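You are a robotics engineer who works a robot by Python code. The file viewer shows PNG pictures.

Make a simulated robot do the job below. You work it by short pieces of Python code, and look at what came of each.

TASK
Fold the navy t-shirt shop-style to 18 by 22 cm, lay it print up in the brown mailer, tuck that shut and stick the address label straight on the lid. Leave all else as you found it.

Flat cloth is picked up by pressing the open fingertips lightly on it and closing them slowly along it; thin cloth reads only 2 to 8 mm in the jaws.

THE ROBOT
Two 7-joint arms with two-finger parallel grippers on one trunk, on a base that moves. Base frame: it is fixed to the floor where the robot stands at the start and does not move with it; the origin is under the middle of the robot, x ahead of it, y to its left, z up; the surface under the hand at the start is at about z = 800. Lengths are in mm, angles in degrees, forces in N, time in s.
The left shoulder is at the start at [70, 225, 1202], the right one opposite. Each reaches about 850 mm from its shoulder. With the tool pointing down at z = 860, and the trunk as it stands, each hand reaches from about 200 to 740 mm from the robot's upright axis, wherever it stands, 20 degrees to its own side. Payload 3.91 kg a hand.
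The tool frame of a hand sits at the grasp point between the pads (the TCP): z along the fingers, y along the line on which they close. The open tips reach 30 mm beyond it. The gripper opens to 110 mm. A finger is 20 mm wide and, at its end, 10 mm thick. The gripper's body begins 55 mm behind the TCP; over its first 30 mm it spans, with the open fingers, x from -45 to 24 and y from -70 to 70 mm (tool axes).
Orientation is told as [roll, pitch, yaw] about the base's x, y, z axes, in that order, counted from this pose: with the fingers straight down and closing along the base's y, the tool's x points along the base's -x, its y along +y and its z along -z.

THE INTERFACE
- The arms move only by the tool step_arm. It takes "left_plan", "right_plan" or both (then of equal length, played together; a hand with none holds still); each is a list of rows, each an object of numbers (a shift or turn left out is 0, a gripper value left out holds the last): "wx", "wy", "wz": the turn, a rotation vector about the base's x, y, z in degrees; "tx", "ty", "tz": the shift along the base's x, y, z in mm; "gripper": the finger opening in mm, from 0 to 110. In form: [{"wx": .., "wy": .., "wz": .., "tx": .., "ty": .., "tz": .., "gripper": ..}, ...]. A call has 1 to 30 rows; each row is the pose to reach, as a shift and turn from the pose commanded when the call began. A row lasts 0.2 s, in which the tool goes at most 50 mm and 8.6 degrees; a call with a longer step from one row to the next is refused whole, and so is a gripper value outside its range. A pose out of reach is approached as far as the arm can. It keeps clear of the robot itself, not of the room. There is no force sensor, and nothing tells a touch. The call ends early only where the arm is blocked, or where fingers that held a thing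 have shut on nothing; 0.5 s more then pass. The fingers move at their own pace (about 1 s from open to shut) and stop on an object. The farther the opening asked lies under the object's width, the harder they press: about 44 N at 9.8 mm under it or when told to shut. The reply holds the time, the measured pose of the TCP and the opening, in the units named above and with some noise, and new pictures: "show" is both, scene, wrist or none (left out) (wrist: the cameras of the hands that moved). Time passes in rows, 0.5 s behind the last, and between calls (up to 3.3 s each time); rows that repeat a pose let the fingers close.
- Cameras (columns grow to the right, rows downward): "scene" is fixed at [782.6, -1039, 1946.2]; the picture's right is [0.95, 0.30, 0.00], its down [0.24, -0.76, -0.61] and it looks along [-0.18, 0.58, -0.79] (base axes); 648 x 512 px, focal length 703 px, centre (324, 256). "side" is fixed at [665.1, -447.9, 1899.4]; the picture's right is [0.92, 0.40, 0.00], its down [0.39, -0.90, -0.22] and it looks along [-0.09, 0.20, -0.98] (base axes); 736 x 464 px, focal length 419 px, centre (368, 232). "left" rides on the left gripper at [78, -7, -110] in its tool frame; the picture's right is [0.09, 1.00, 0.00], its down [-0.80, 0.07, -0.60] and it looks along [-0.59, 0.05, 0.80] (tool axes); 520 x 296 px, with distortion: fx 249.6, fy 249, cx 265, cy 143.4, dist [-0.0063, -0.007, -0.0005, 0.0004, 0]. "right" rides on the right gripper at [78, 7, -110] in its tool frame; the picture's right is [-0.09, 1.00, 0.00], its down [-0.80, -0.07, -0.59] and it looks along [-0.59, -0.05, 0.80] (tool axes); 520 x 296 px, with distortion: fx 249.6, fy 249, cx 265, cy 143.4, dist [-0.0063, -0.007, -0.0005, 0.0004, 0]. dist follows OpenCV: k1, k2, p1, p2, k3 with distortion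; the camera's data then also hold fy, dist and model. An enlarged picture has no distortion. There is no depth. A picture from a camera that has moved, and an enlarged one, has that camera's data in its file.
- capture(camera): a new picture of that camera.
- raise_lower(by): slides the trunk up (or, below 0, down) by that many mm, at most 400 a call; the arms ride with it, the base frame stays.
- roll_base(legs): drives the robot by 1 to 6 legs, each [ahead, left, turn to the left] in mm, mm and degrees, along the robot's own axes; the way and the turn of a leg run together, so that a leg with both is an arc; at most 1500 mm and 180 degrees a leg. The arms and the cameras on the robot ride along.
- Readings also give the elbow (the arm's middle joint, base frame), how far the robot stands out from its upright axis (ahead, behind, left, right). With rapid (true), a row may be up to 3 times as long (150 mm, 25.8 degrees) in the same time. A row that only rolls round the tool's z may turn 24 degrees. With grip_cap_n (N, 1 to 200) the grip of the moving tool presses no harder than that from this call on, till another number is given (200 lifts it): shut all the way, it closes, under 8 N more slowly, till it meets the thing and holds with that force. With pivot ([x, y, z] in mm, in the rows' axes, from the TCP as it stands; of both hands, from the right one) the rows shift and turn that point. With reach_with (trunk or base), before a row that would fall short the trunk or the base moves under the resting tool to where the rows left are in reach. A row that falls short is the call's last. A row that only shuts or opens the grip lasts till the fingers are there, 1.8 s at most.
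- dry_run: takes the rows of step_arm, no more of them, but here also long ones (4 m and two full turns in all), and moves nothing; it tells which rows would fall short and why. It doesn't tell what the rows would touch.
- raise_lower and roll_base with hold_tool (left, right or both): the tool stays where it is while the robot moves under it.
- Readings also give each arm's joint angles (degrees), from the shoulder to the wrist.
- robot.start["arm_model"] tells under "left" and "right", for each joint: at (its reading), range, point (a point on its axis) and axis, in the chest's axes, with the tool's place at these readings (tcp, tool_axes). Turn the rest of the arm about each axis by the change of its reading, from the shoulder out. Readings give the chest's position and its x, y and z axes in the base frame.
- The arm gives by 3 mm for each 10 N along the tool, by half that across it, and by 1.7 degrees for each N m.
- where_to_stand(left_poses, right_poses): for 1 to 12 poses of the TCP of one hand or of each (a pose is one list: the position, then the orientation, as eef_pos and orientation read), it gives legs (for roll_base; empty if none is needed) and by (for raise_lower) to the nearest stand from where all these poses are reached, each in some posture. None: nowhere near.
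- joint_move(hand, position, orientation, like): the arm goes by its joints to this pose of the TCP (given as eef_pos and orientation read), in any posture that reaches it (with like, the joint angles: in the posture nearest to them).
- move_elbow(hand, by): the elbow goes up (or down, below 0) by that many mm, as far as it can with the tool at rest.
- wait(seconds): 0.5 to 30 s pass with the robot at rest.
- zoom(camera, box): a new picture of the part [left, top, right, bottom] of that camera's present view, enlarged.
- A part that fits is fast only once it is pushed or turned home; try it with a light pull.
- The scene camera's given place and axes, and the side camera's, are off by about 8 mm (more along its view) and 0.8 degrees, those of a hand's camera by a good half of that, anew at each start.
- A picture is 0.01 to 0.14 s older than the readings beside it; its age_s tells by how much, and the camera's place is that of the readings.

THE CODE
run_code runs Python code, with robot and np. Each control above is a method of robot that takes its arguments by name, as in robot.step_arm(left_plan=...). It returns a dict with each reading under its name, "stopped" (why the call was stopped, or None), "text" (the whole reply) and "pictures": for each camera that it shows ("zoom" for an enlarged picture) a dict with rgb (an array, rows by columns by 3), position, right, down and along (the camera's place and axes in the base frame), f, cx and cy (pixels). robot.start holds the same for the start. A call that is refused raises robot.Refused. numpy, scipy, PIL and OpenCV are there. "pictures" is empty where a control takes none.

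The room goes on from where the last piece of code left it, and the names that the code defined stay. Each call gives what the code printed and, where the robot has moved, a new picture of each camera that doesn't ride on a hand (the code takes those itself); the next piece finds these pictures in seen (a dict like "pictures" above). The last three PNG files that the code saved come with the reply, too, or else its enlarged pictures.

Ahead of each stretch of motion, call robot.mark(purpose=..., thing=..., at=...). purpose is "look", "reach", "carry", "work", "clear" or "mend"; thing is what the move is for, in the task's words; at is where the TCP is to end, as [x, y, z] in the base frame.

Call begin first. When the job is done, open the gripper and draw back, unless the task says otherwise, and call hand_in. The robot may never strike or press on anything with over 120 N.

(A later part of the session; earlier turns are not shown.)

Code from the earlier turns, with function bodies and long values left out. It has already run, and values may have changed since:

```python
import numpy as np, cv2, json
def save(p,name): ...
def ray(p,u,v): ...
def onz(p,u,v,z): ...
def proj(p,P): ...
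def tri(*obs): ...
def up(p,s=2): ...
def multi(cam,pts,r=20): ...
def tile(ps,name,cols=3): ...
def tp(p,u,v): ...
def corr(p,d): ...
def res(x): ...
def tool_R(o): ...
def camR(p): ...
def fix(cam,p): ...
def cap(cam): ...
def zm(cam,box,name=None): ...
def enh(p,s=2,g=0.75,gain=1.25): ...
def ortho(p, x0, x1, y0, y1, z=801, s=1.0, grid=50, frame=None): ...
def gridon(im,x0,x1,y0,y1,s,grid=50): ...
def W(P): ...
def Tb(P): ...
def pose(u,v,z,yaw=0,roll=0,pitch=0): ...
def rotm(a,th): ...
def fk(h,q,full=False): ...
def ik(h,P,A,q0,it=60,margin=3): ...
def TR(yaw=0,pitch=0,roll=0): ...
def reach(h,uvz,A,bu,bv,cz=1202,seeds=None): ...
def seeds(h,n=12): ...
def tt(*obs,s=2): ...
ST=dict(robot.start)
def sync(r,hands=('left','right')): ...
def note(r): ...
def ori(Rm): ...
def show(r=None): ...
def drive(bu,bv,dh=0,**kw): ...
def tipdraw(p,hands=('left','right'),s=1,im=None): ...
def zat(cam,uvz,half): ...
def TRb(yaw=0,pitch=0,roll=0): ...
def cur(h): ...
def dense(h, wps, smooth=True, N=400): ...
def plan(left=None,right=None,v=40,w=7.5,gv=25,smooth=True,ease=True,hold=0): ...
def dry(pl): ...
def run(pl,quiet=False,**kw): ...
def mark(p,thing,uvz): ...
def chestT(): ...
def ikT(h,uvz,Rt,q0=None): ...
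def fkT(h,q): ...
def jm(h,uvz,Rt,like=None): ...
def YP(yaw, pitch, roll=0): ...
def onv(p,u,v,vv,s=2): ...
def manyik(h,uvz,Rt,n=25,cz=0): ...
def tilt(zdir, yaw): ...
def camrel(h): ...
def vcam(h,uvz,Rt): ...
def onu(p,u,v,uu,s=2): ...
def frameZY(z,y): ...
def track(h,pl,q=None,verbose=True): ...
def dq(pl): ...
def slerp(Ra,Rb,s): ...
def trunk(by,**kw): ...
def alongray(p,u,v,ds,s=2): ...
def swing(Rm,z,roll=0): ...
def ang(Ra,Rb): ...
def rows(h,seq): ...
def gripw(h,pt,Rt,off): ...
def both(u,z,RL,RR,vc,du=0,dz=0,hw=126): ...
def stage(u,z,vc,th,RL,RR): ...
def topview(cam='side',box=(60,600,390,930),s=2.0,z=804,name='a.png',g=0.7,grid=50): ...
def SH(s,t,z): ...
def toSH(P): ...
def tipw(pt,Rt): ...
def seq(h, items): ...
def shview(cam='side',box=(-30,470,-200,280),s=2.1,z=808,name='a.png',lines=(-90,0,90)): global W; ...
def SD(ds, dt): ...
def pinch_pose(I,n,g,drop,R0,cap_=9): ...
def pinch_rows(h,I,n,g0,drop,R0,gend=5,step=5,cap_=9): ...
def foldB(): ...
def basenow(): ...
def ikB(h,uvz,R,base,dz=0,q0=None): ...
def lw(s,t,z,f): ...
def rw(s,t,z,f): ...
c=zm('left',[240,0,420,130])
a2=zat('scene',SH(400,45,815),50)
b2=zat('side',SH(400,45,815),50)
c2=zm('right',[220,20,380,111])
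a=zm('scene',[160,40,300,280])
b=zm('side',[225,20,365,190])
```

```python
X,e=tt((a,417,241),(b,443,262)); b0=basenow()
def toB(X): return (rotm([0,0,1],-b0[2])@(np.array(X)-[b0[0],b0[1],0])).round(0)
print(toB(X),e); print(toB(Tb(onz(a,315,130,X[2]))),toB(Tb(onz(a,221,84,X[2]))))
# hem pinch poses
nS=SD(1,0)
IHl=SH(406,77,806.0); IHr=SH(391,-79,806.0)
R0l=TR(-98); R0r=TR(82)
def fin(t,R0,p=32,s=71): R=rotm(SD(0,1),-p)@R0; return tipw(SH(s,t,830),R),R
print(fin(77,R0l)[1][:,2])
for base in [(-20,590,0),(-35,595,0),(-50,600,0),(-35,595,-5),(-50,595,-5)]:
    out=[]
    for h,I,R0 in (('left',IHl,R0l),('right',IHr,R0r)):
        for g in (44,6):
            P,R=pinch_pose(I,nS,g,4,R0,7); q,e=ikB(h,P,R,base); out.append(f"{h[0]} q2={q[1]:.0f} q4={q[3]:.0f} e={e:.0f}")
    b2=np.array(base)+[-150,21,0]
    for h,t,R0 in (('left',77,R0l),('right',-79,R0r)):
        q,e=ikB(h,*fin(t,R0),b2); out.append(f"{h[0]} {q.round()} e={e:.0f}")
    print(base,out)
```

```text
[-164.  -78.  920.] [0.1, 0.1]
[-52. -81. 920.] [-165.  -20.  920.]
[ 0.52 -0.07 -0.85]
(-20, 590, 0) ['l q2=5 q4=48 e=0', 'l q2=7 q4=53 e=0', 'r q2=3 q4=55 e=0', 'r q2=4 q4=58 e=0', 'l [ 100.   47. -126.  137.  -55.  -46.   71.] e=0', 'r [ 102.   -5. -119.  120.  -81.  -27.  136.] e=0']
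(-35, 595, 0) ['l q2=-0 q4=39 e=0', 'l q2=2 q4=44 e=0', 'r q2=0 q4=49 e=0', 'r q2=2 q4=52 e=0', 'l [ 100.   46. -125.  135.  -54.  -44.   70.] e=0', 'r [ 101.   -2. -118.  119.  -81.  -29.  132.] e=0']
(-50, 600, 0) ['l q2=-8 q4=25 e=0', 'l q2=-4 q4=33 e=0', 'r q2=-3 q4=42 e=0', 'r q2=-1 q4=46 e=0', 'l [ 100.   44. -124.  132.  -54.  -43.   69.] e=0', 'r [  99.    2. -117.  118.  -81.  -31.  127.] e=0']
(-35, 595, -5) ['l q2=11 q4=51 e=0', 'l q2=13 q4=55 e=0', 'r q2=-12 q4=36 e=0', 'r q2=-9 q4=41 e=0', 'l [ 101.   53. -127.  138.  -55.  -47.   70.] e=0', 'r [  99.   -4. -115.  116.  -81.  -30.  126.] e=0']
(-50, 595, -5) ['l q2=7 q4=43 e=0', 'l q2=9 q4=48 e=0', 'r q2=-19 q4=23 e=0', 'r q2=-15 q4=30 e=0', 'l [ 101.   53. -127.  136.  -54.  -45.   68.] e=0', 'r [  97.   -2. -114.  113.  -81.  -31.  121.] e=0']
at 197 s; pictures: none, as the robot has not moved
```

```python
IHl=SH(406,77,805.8); IHr=SH(395,-79,805.8)
GLp,RL=pinch_pose(IHl,nS,38,3.6,R0l); GRp,RR=pinch_pose(IHr,nS,48,3.6,R0r)
mark('reach','navy t-shirt hem',GLp)
r=drive(-45,596,dh=-2,hold_tool='both'); show()
Pl,Rl=cur('left'); Pr,Rr=cur('right')
pl=plan(left=[(GLp+[-70,12,85],RL,38),(GLp+[0,0,30],RL,38)],right=[(GRp+[-8,8,75],slerp(Rr,RR,.85),48),(GRp+[0,0,38],RR,48)],v=38,w=8)
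s=dq(pl); print(s)
if 'every' in s and not r['stopped']:
    run(pl); print(Tb(ST['right_elbow']))
    lH=zm('left',[130,0,400,154]); rH=zm('right',[130,0,400,154])
    save(np.vstack([enh(lH,2,0.6),enh(rH,2,0.6)]),'a.png')
    save(enh(zat('scene',SH(420,0,820),110),2,0.6),'b.png')
```

```text
left uvz [247.8 730.9 949.4] rpy [   0.1    0.1 -149.6] grip 39.8 q [ 118.   43. -109.  144.  -74.   12.   42.]
right uvz [499.3 628.9 946. ] rpy [  5.9 -14.9   9.6] grip 40.0 q [ 96.  12. -94.  82. -75.  -4. 149.]
t 201.8 stopped None base [-46.5 600.7] -0.9 chest z 1182.4
12: every row is in reach
left uvz [578.7 706.6 864. ] rpy [ -4.8   0.  -97.9] grip 39.8 q [  97.    2. -127.   44.  -72.   34.   36.]
right uvz [550.3 553.1 871.6] rpy [ 3.9  0.1 82. ] grip 47.1 q [  98.   -2. -122.   49.  -71.   30.   60.]
t 205.2 stopped None base [-46.6 600.6] -0.9 chest z 1182.1
[ 320.79  398.   1212.  ]
at 205 s; pictures: scene, side, a.png, b.png
```

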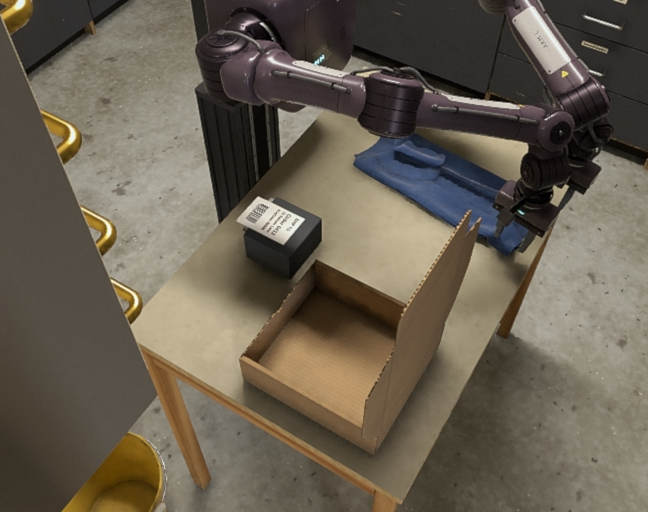

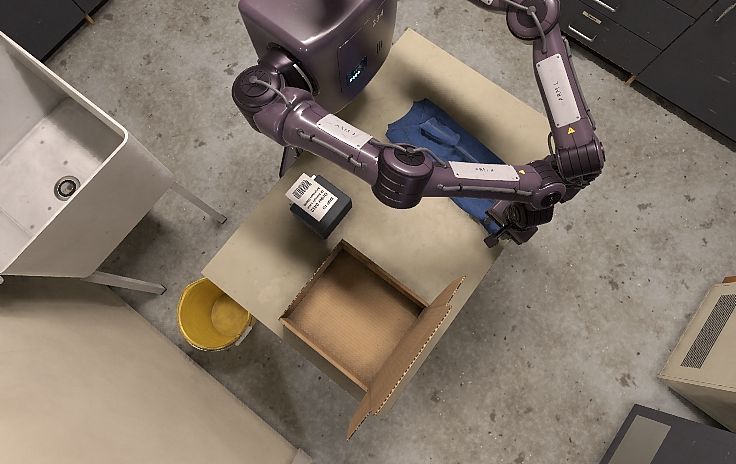

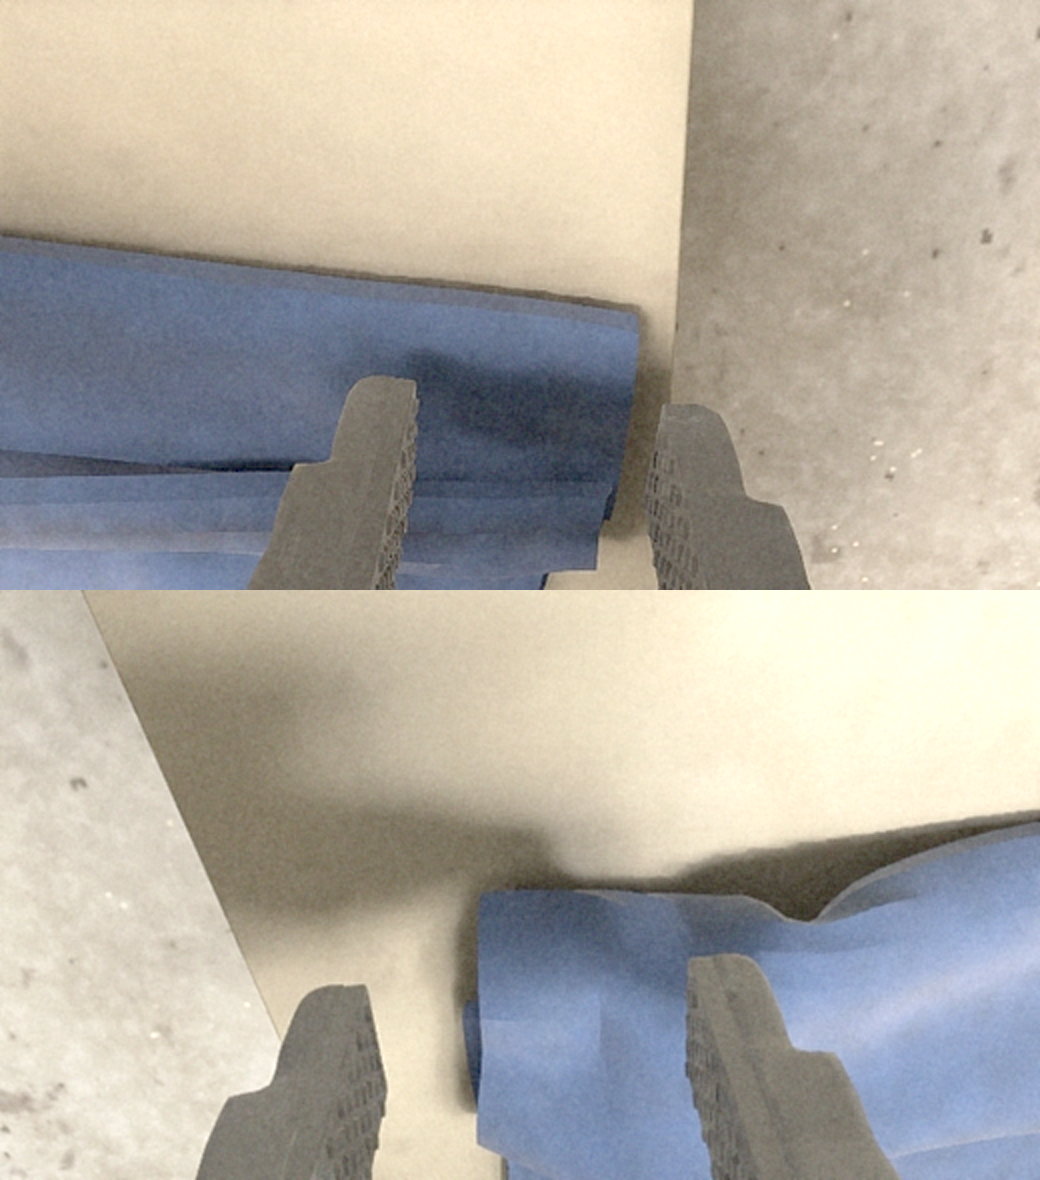

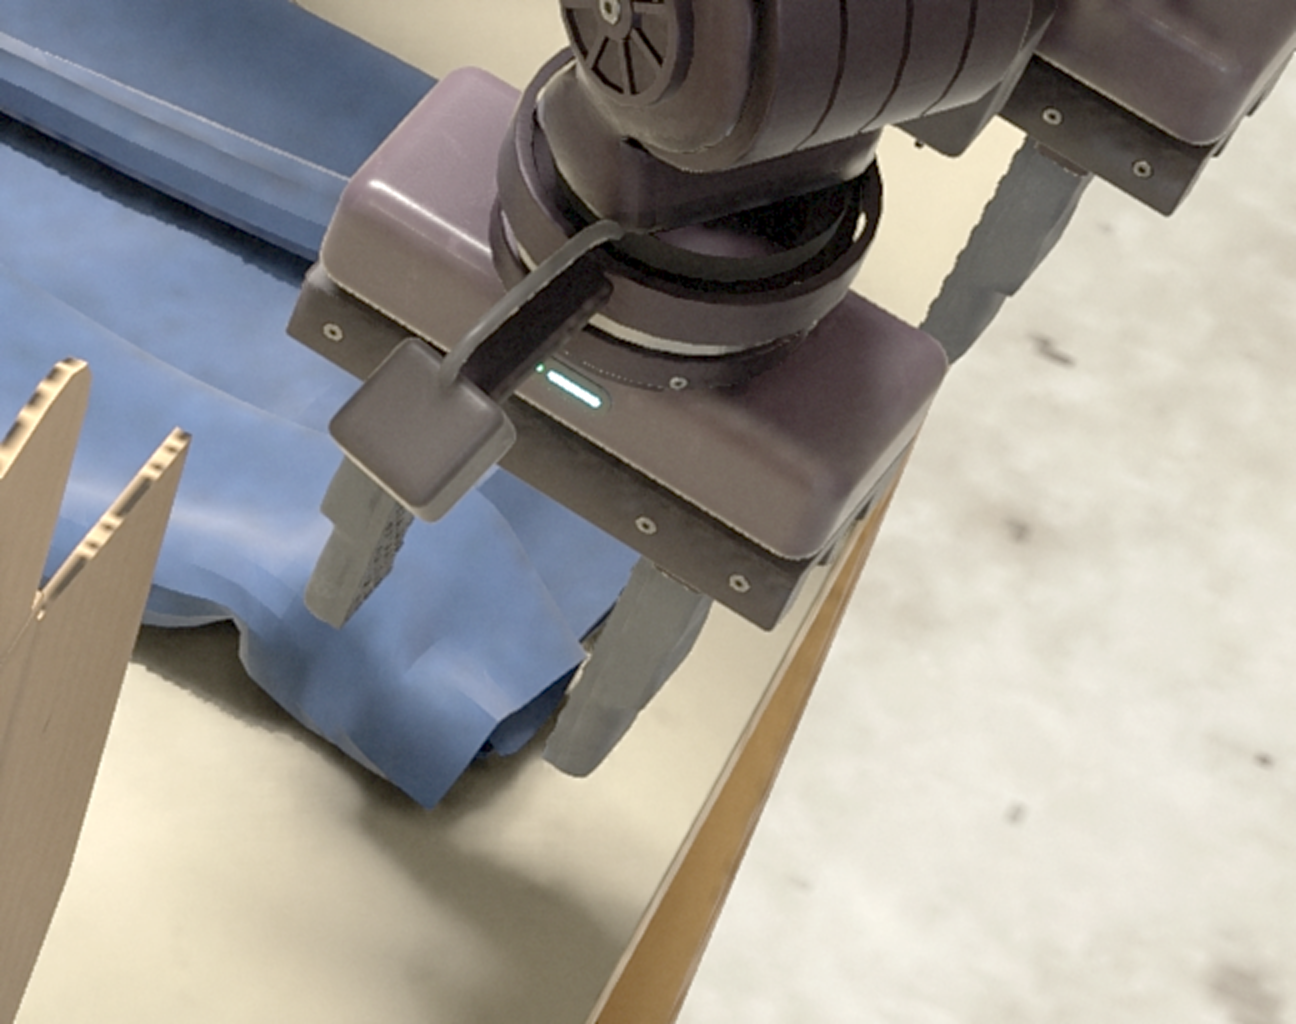

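```python
for n,p,x,y,z in [('hemB',lH,637,330,810),('hemB2',lH,615,480,814),('edge',lH,675,350,801),('hemA',rH,480,893-590,808),('hemA under',rH,463,1010-590,811)]:
    print(n,toSH(Tb(onz(p,(x+.5)/2-.5,(y+.5)/2-.5,z))))
pl={'left':seq('left',[(GLp+[0,0,20],),(GLp+[0,0,9],),(GLp+[0,0,3],),(GLp,)]),'right':seq('right',[(GRp+[0,0,24],),(GRp+[0,0,11],),(GRp+[0,0,3],),(GRp,)])}
run(pl)
lH=zm('left',[170,40,370,154]); rH=zm('right',[170,40,370,154])
save(np.vstack([enh(lH,2,0.55),enh(rH,2,0.55)]),'a.png')
save(enh(zat('scene',SH(415,-70,812),45),2,0.6),'b.png')
```

```text
hemB [441.7  87.1 810. ]
hemB2 [442.4  57.2 814. ]
edge [450.4  80.4 801. ]
hemA [424.5 -89.2 808. ]
hemA under [430.3 -67.6 811. ]
left uvz [579.  706.9 834.2] rpy [ -4.8   0.1 -98. ] grip 39.8 q [  93.    1. -128.   40.  -69.   33.   36.]
right uvz [550.3 552.9 834.1] rpy [ 3.9  0.1 82. ] grip 47.1 q [  94.   -4. -126.   46.  -67.   30.   62.]
t 206.4 stopped None base [-46.6 600.6] -0.9 chest z 1182.6
at 206 s; pictures: scene, side, a.png, b.png
```

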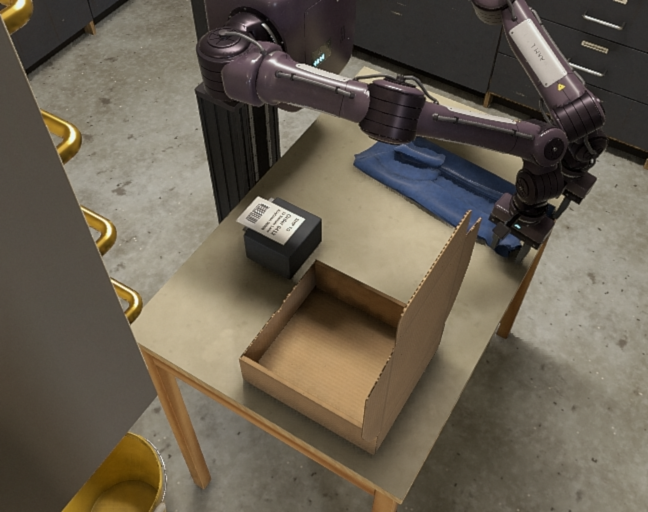

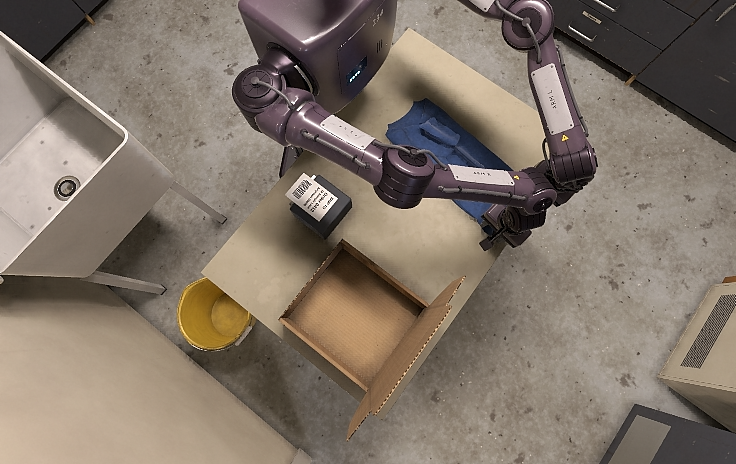

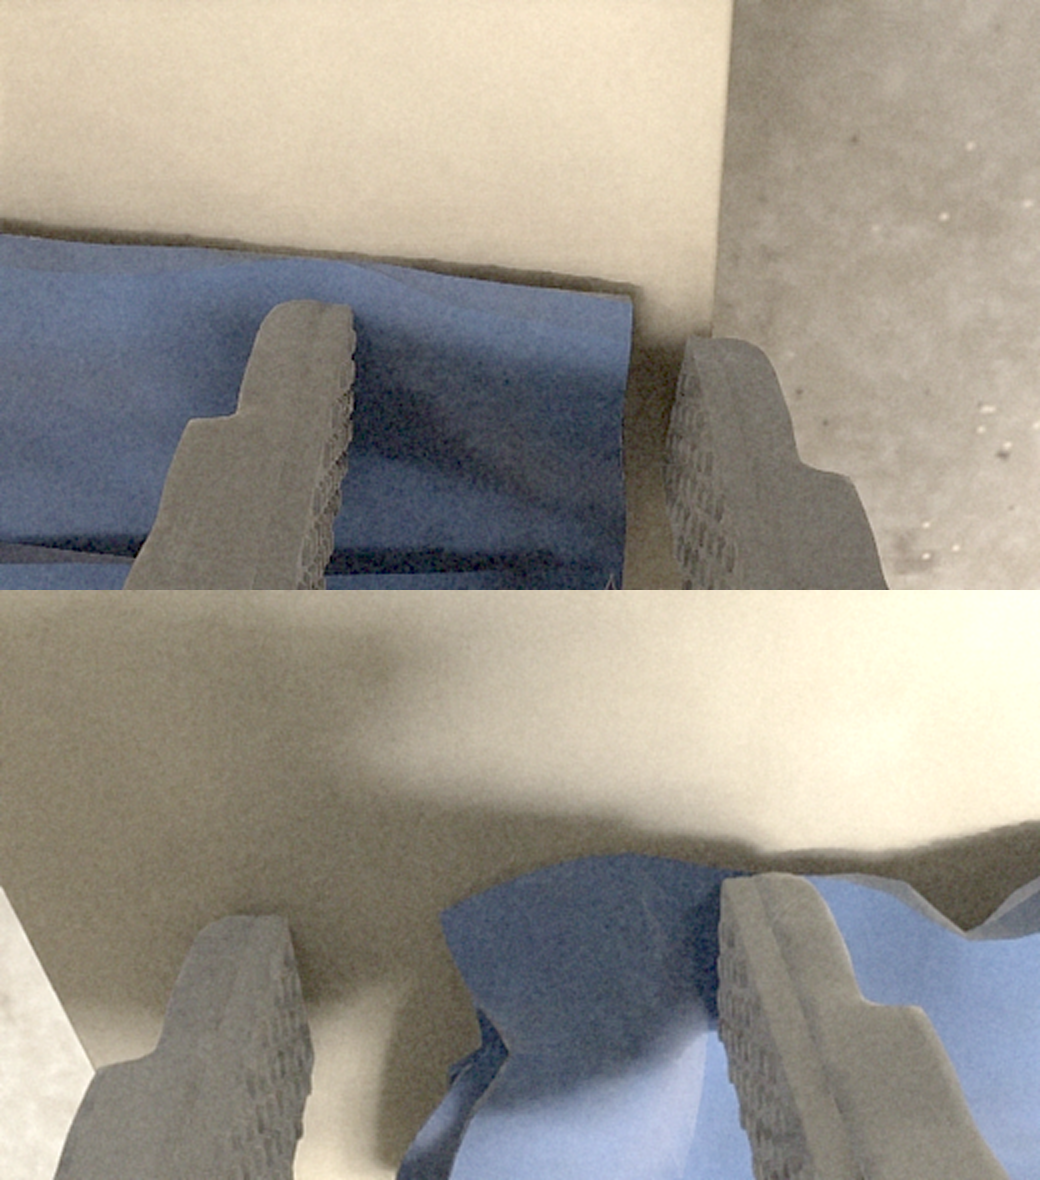

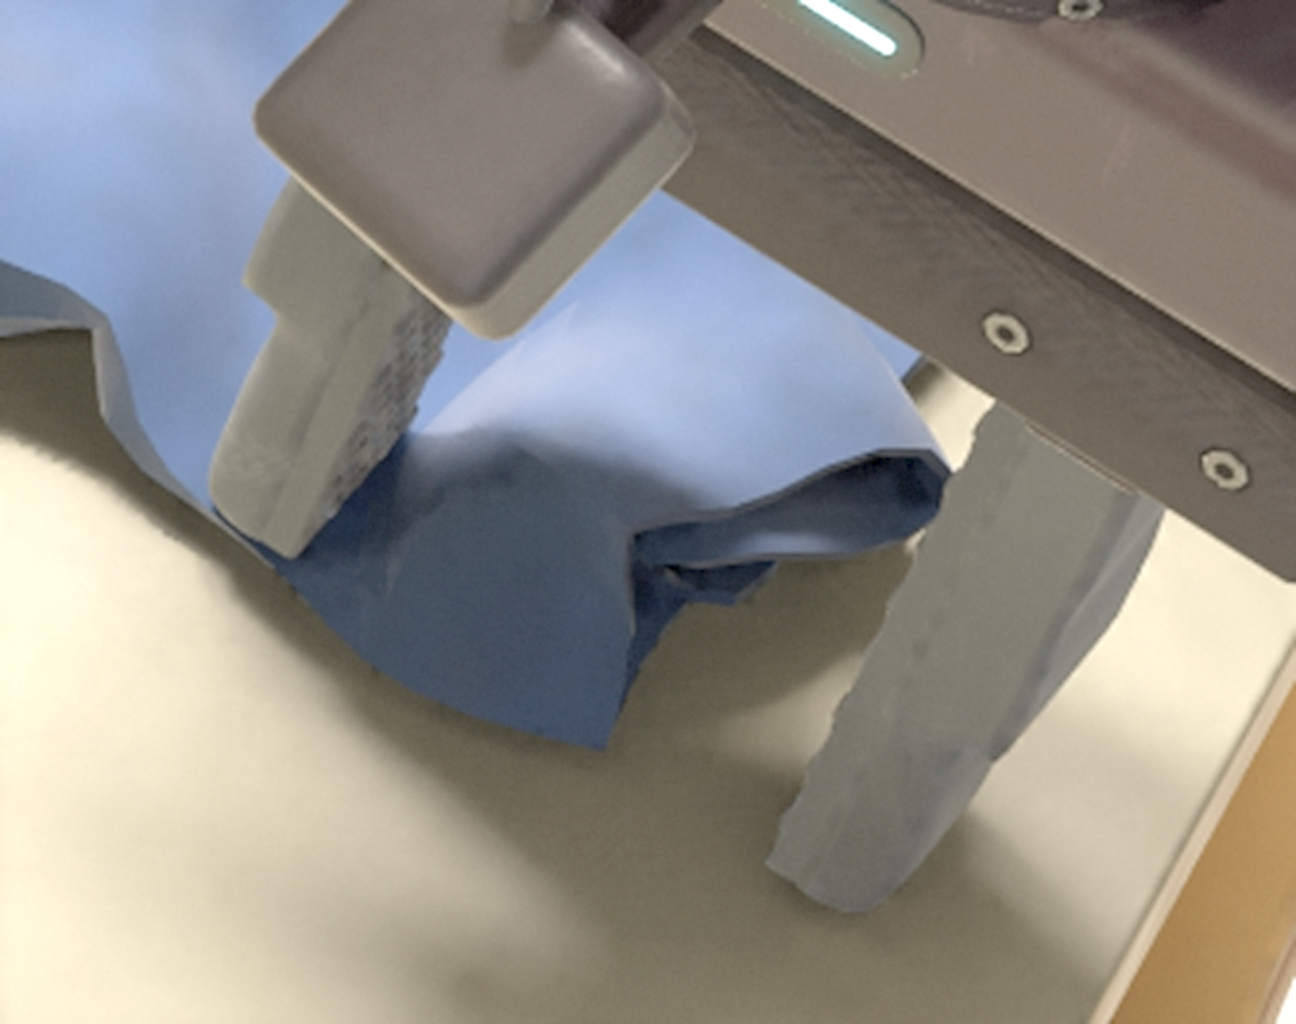

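```python
pll=pinch_rows('left',IHl,nS,38,3.8,R0l,8,step=4.3,cap_=11); pr=pinch_rows('right',IHr,nS,48,3.8,R0r,8,step=6,cap_=11); print(len(pll),len(pr))
pl={'left':seq('left',pll),'right':seq('right',pr)}; s=dq(pl); print(s)
if 'every' in s and len(pll)==len(pr):
    mark('work','navy t-shirt: pinch the hem',pll[-1][0]); run(pl)
    lH=zm('left',[170,40,370,154]); rH=zm('right',[170,40,370,154])
    save(np.vstack([enh(lH,2,0.55),enh(rH,2,0.55)]),'a.png')
    save(enh(zat('scene',SH(405,-60,812),55),2,0.6),'b.png')
```

```text
9 9
9: every row is in reach
left uvz [567.9 707.8 835.4] rpy [-11.1   0.  -98.2] grip 4.4 q [  91.   -6. -140.   31.  -72.   49.   33.]
right uvz [534.4 554.8 834.2] rpy [11.   0.  81.7] grip 4.1 q [  98.   -8. -140.   48.  -57.   48.   70.]
t 209.4 stopped None base [-46.6 600.6] -0.9 chest z 1183.3
at 209 s; pictures: scene, side, a.png, b.png
```

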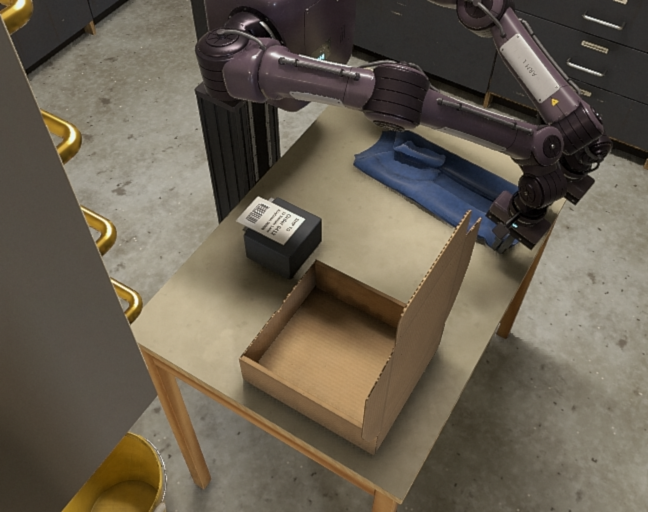

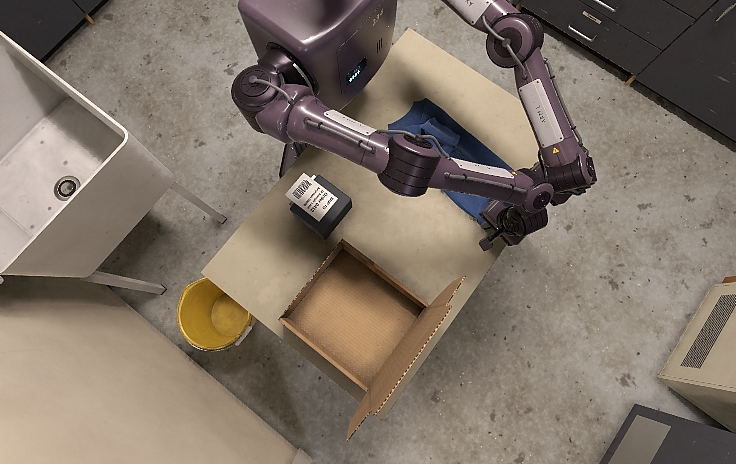

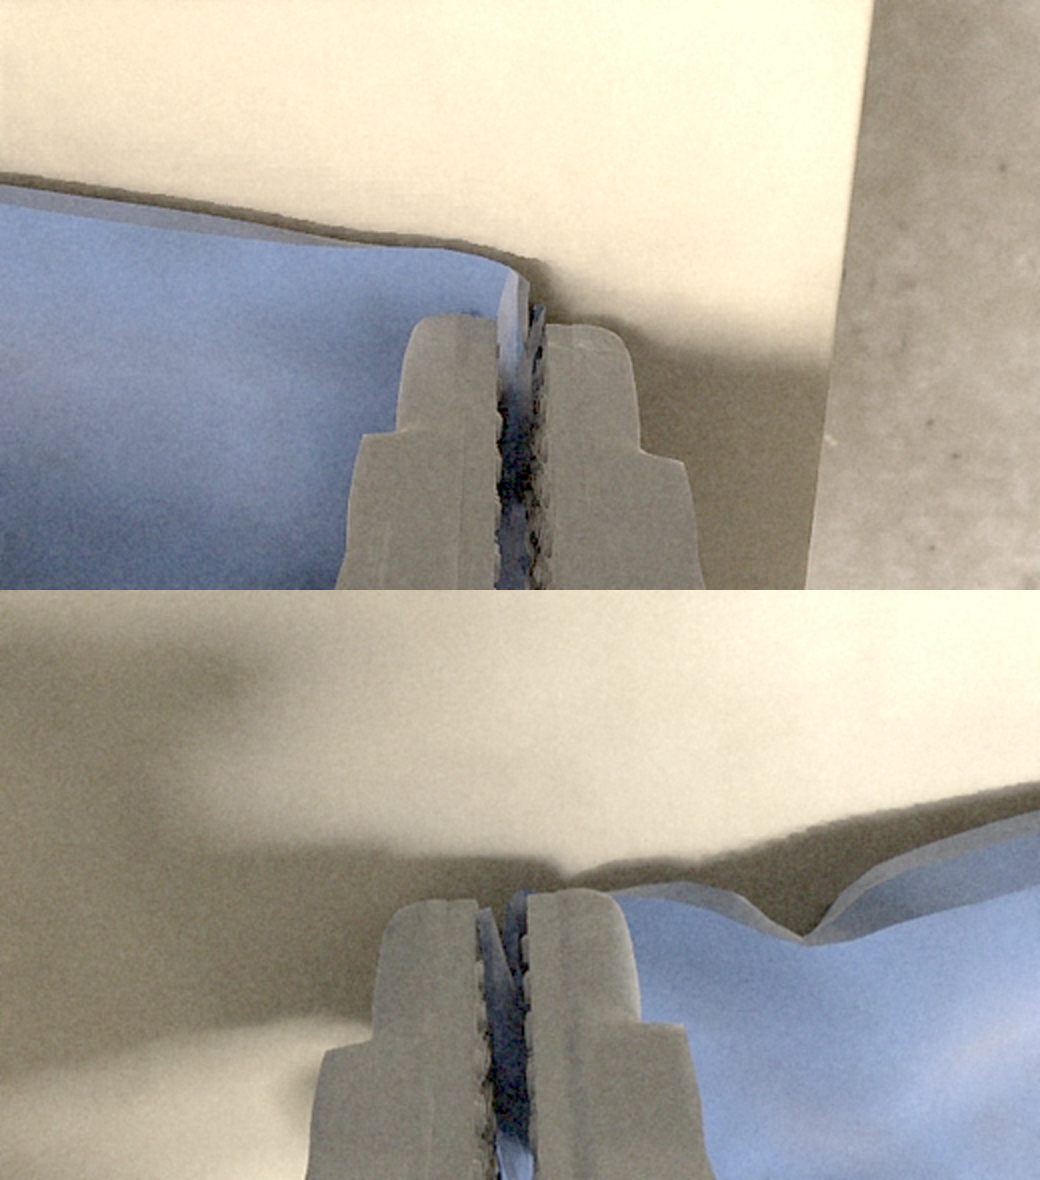

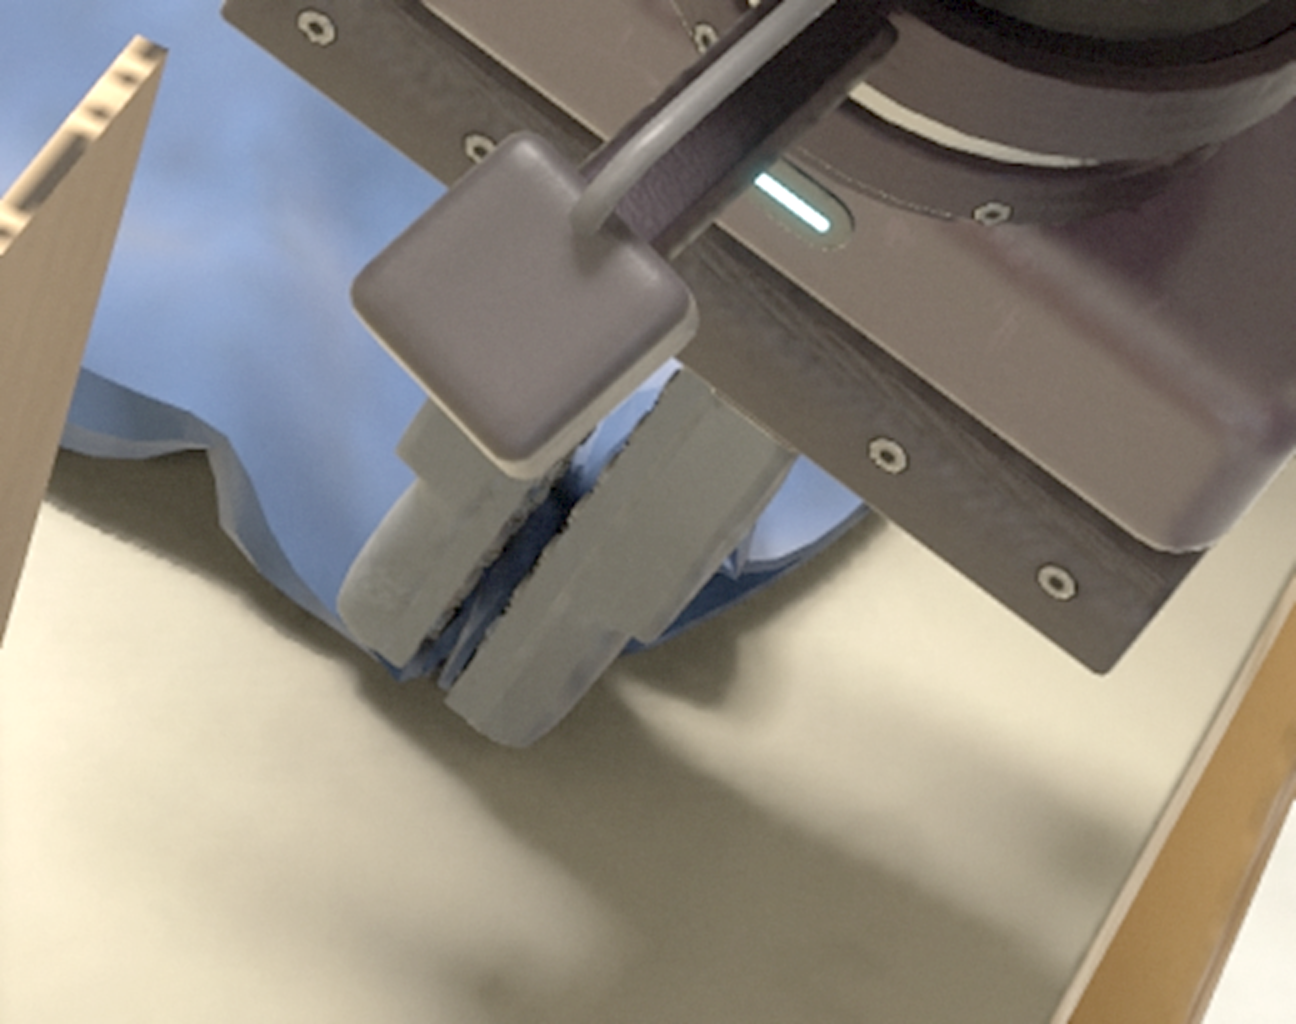

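```python
def hp(s,t,z,R0,p): R=rotm(SD(0,1),-p)@R0; return (tipw(SH(s,t,z),R),R)
pl=plan(left=[hp(400,77,835,R0l,-9),hp(370,77,885,R0l,-4),hp(315,77,935,R0l,4)],right=[hp(392,-79,835,R0r,-9),hp(366,-79,885,R0r,-4),hp(315,-79,935,R0r,4)],v=24); s=dq(pl); print(s)
if 'every' in s:
    mark('work','navy t-shirt: fold the hem up to the collar',hp(71,77,830,R0l,30)[0]); run(pl)
    save(np.vstack([enh(cap('left'),2,0.6),enh(cap('right'),2,0.6)]),'a.png')
    save(enh(zat('scene',SH(300,0,860),170),2,0.6),'b.png'); save(enh(zat('side',SH(300,0,860),170),2,0.6),'c.png')
```

```text
9: every row is in reach
left uvz [465.  722.6 965.1] rpy [  3.8   0.  -98. ] grip 4.1 q [ 116.   30. -116.  100.  -72.   17.   61.]
right uvz [443.  567.5 964.2] rpy [-3.7  0.1 81.8] grip 3.9 q [ 117.   12. -115.   95.  -69.   20.   88.]
t 212.4 stopped None base [-46.6 600.6] -0.9 chest z 1182.2
at 212 s; pictures: scene, side, a.png, b.png, c.png
```

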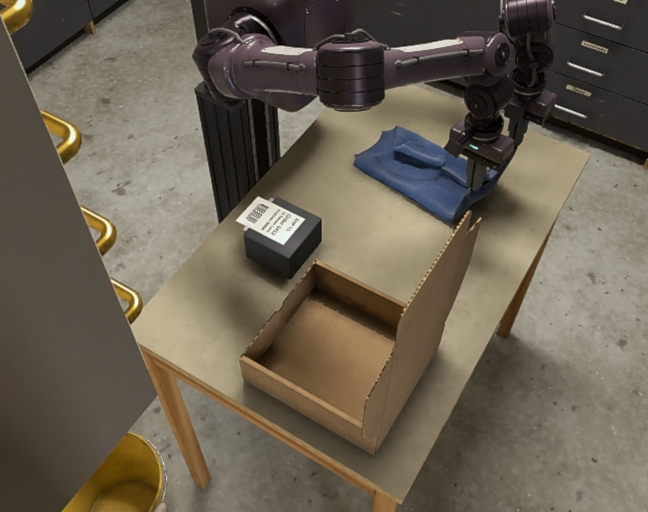

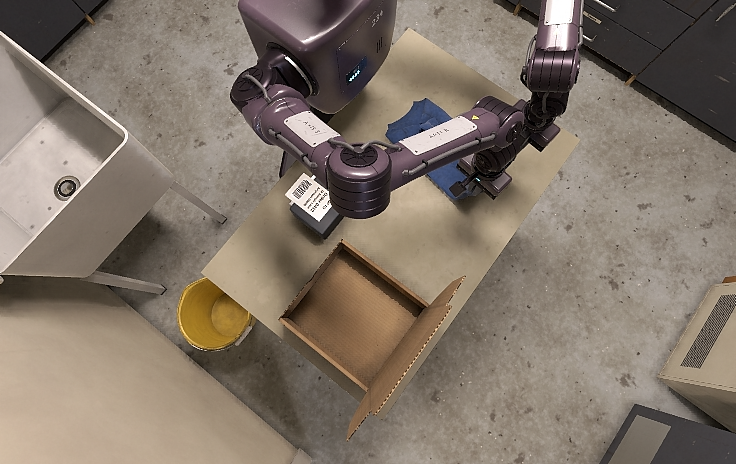

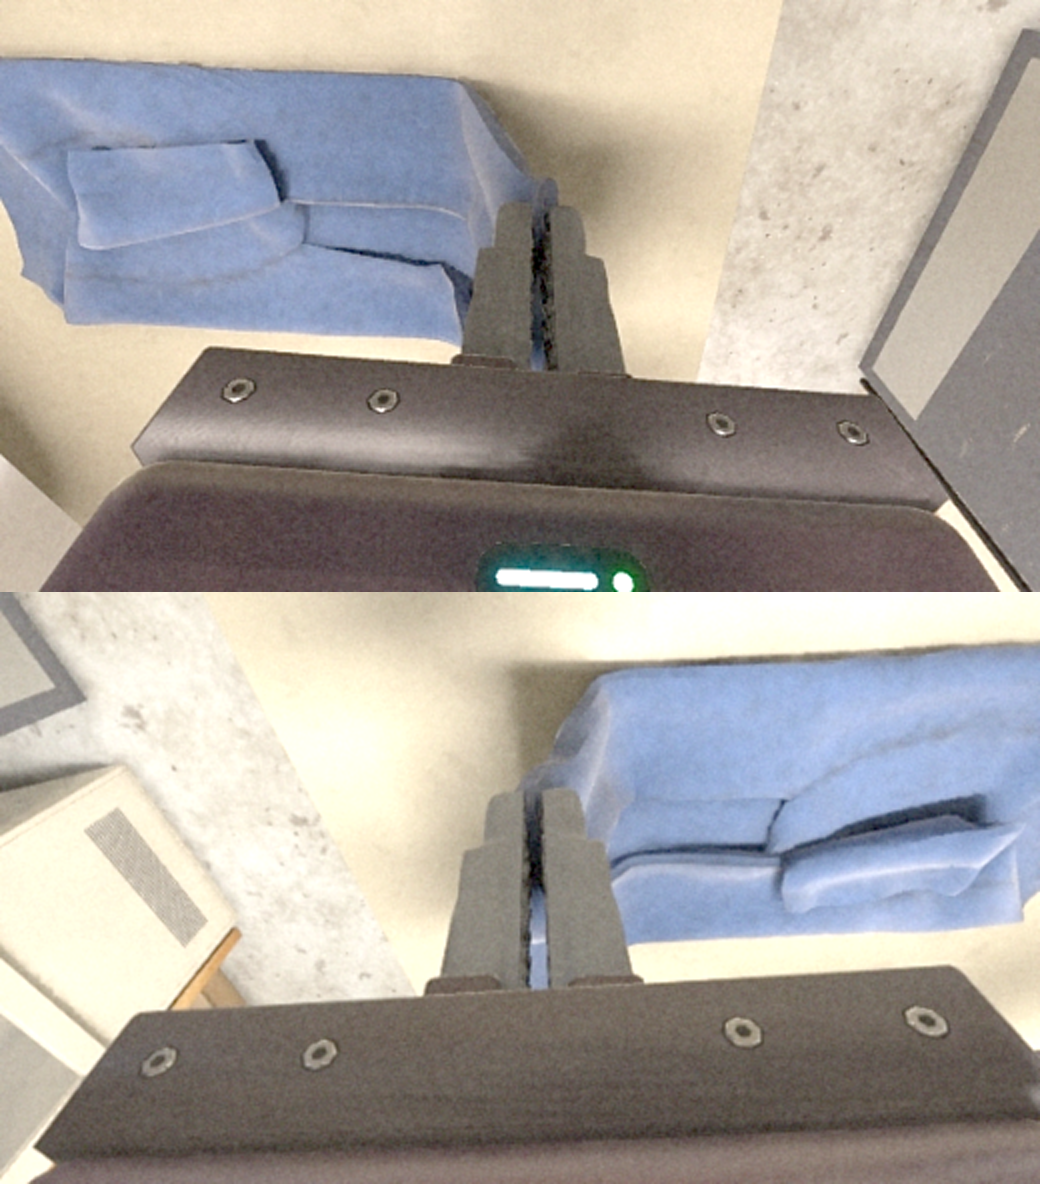

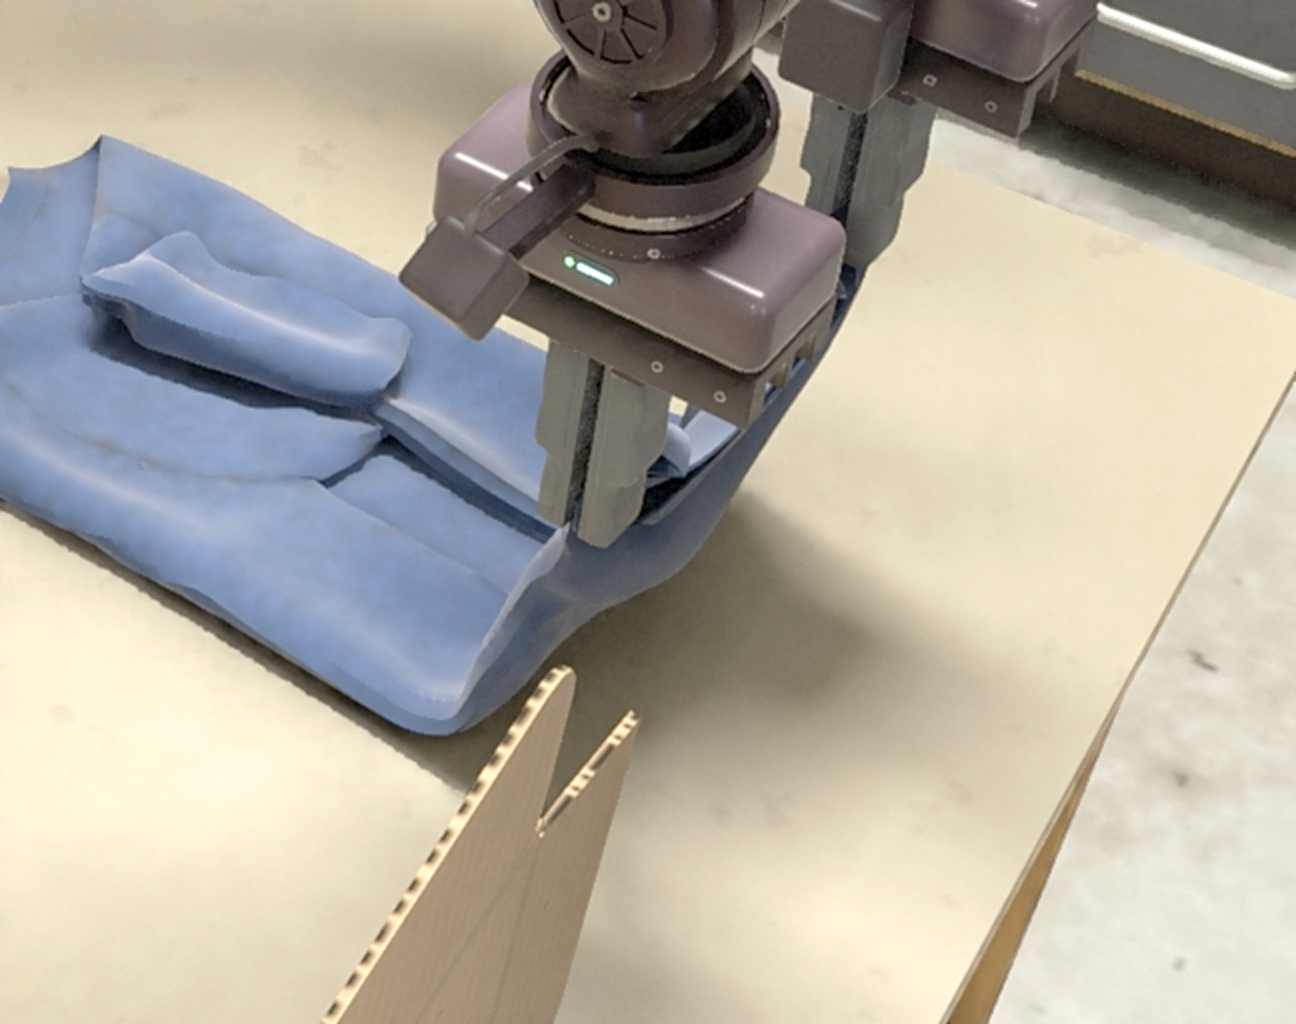

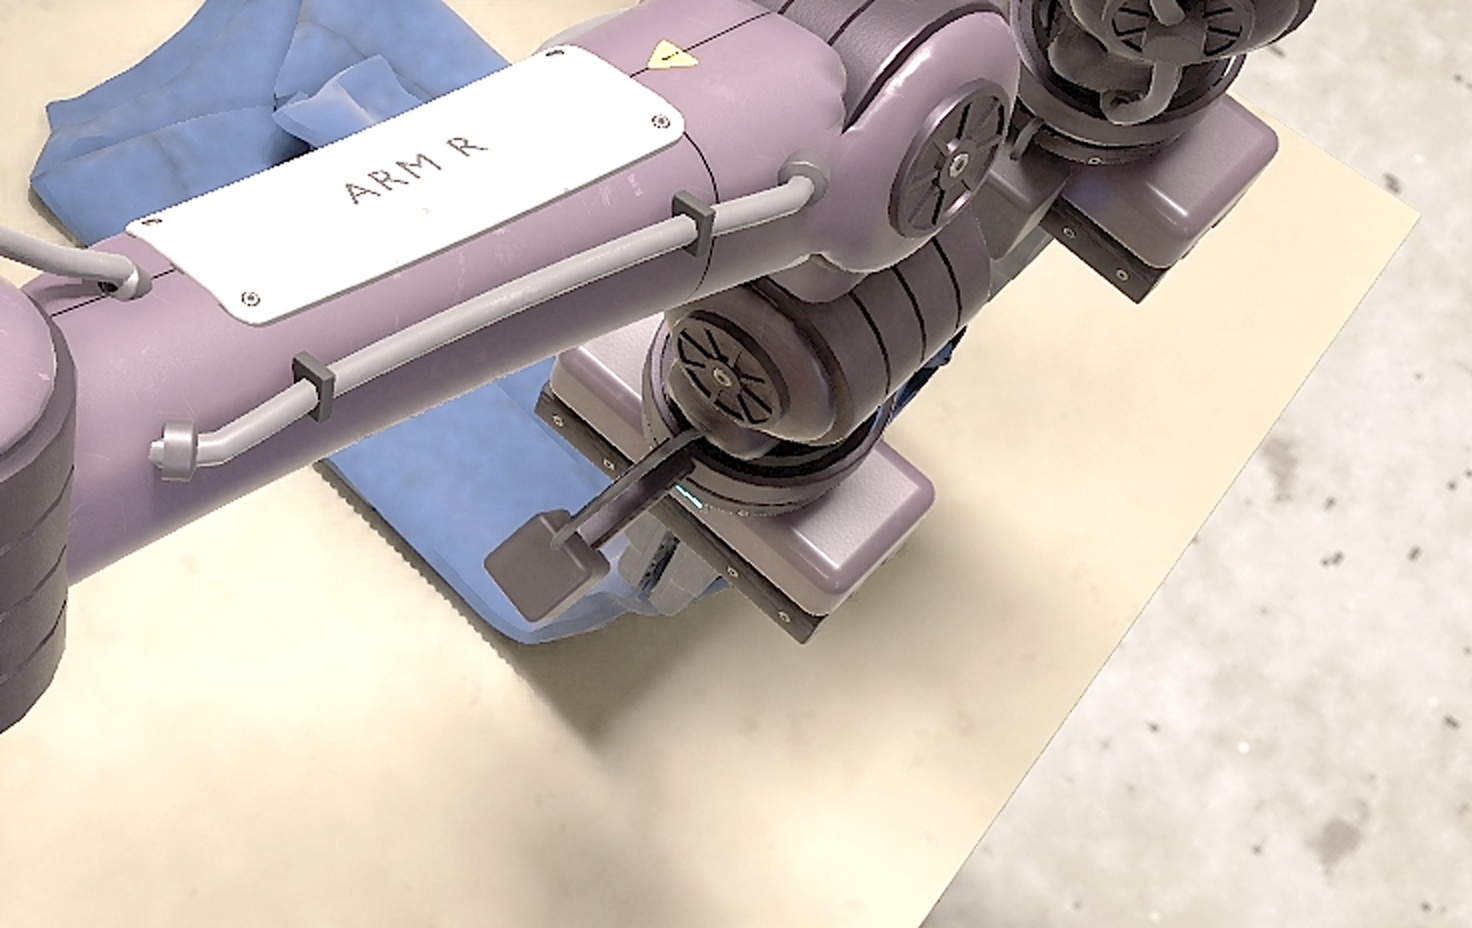

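```python
b0=basenow(); d=SD(-1,0)*130
r=drive(b0[0]+d[0],b0[1]+d[1],dh=b0[2]); show()
print([toSH(cur(h)[0]+30*cur(h)[1][:,2]) for h in('left','right')])
pl=plan(left=[hp(140,77,925,R0l,12),hp(95,77,880,R0l,22),hp(74,77,834,R0l,30)],right=[hp(140,-79,925,R0r,12),hp(95,-79,880,R0r,22),hp(74,-79,834,R0r,30)],v=20,w=6); s=dq(pl); print(s)
if 'every' in s:
    run(pl)
    shview('scene',box=(-30,300,-160,160),s=3,z=815,name='a.png')
    shview('side',box=(-30,300,-160,160),s=3,z=815,name='b.png')
    save(np.vstack([enh(cap('left'),2,0.6),enh(cap('right'),2,0.6)]),'c.png')
```

```text
left uvz [336.  741.8 965.4] rpy [  3.9   0.  -98. ] grip 4.1 q [ 116.   30. -116.  100.  -72.   17.   61.]
right uvz [313.3 586.6 964.6] rpy [-3.7  0.1 81.8] grip 3.9 q [ 117.   12. -115.   95.  -69.   20.   88.]
t 214.3 stopped None base [-174.3  617.7] -1.2 chest z 1182.2
[array([184.7,  76.5, 935.5]), array([183.7, -80.5, 934.7])]
10: every row is in reach
left uvz [214.  759.2 859.3] rpy [ 29.9   0.1 -98. ] grip 3.9 q [ 102.   45. -125.  137.  -58.  -42.   76.]
right uvz [193.4 605.4 859.9] rpy [-30.    0.2  82. ] grip 3.9 q [ 109.   -6. -121.  121.  -73.  -23.  132.]
t 217.5 stopped None base [-174.3  617.7] -1.2 chest z 1182.2
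at 221 s; pictures: scene, side, a.png, b.png, c.png
```

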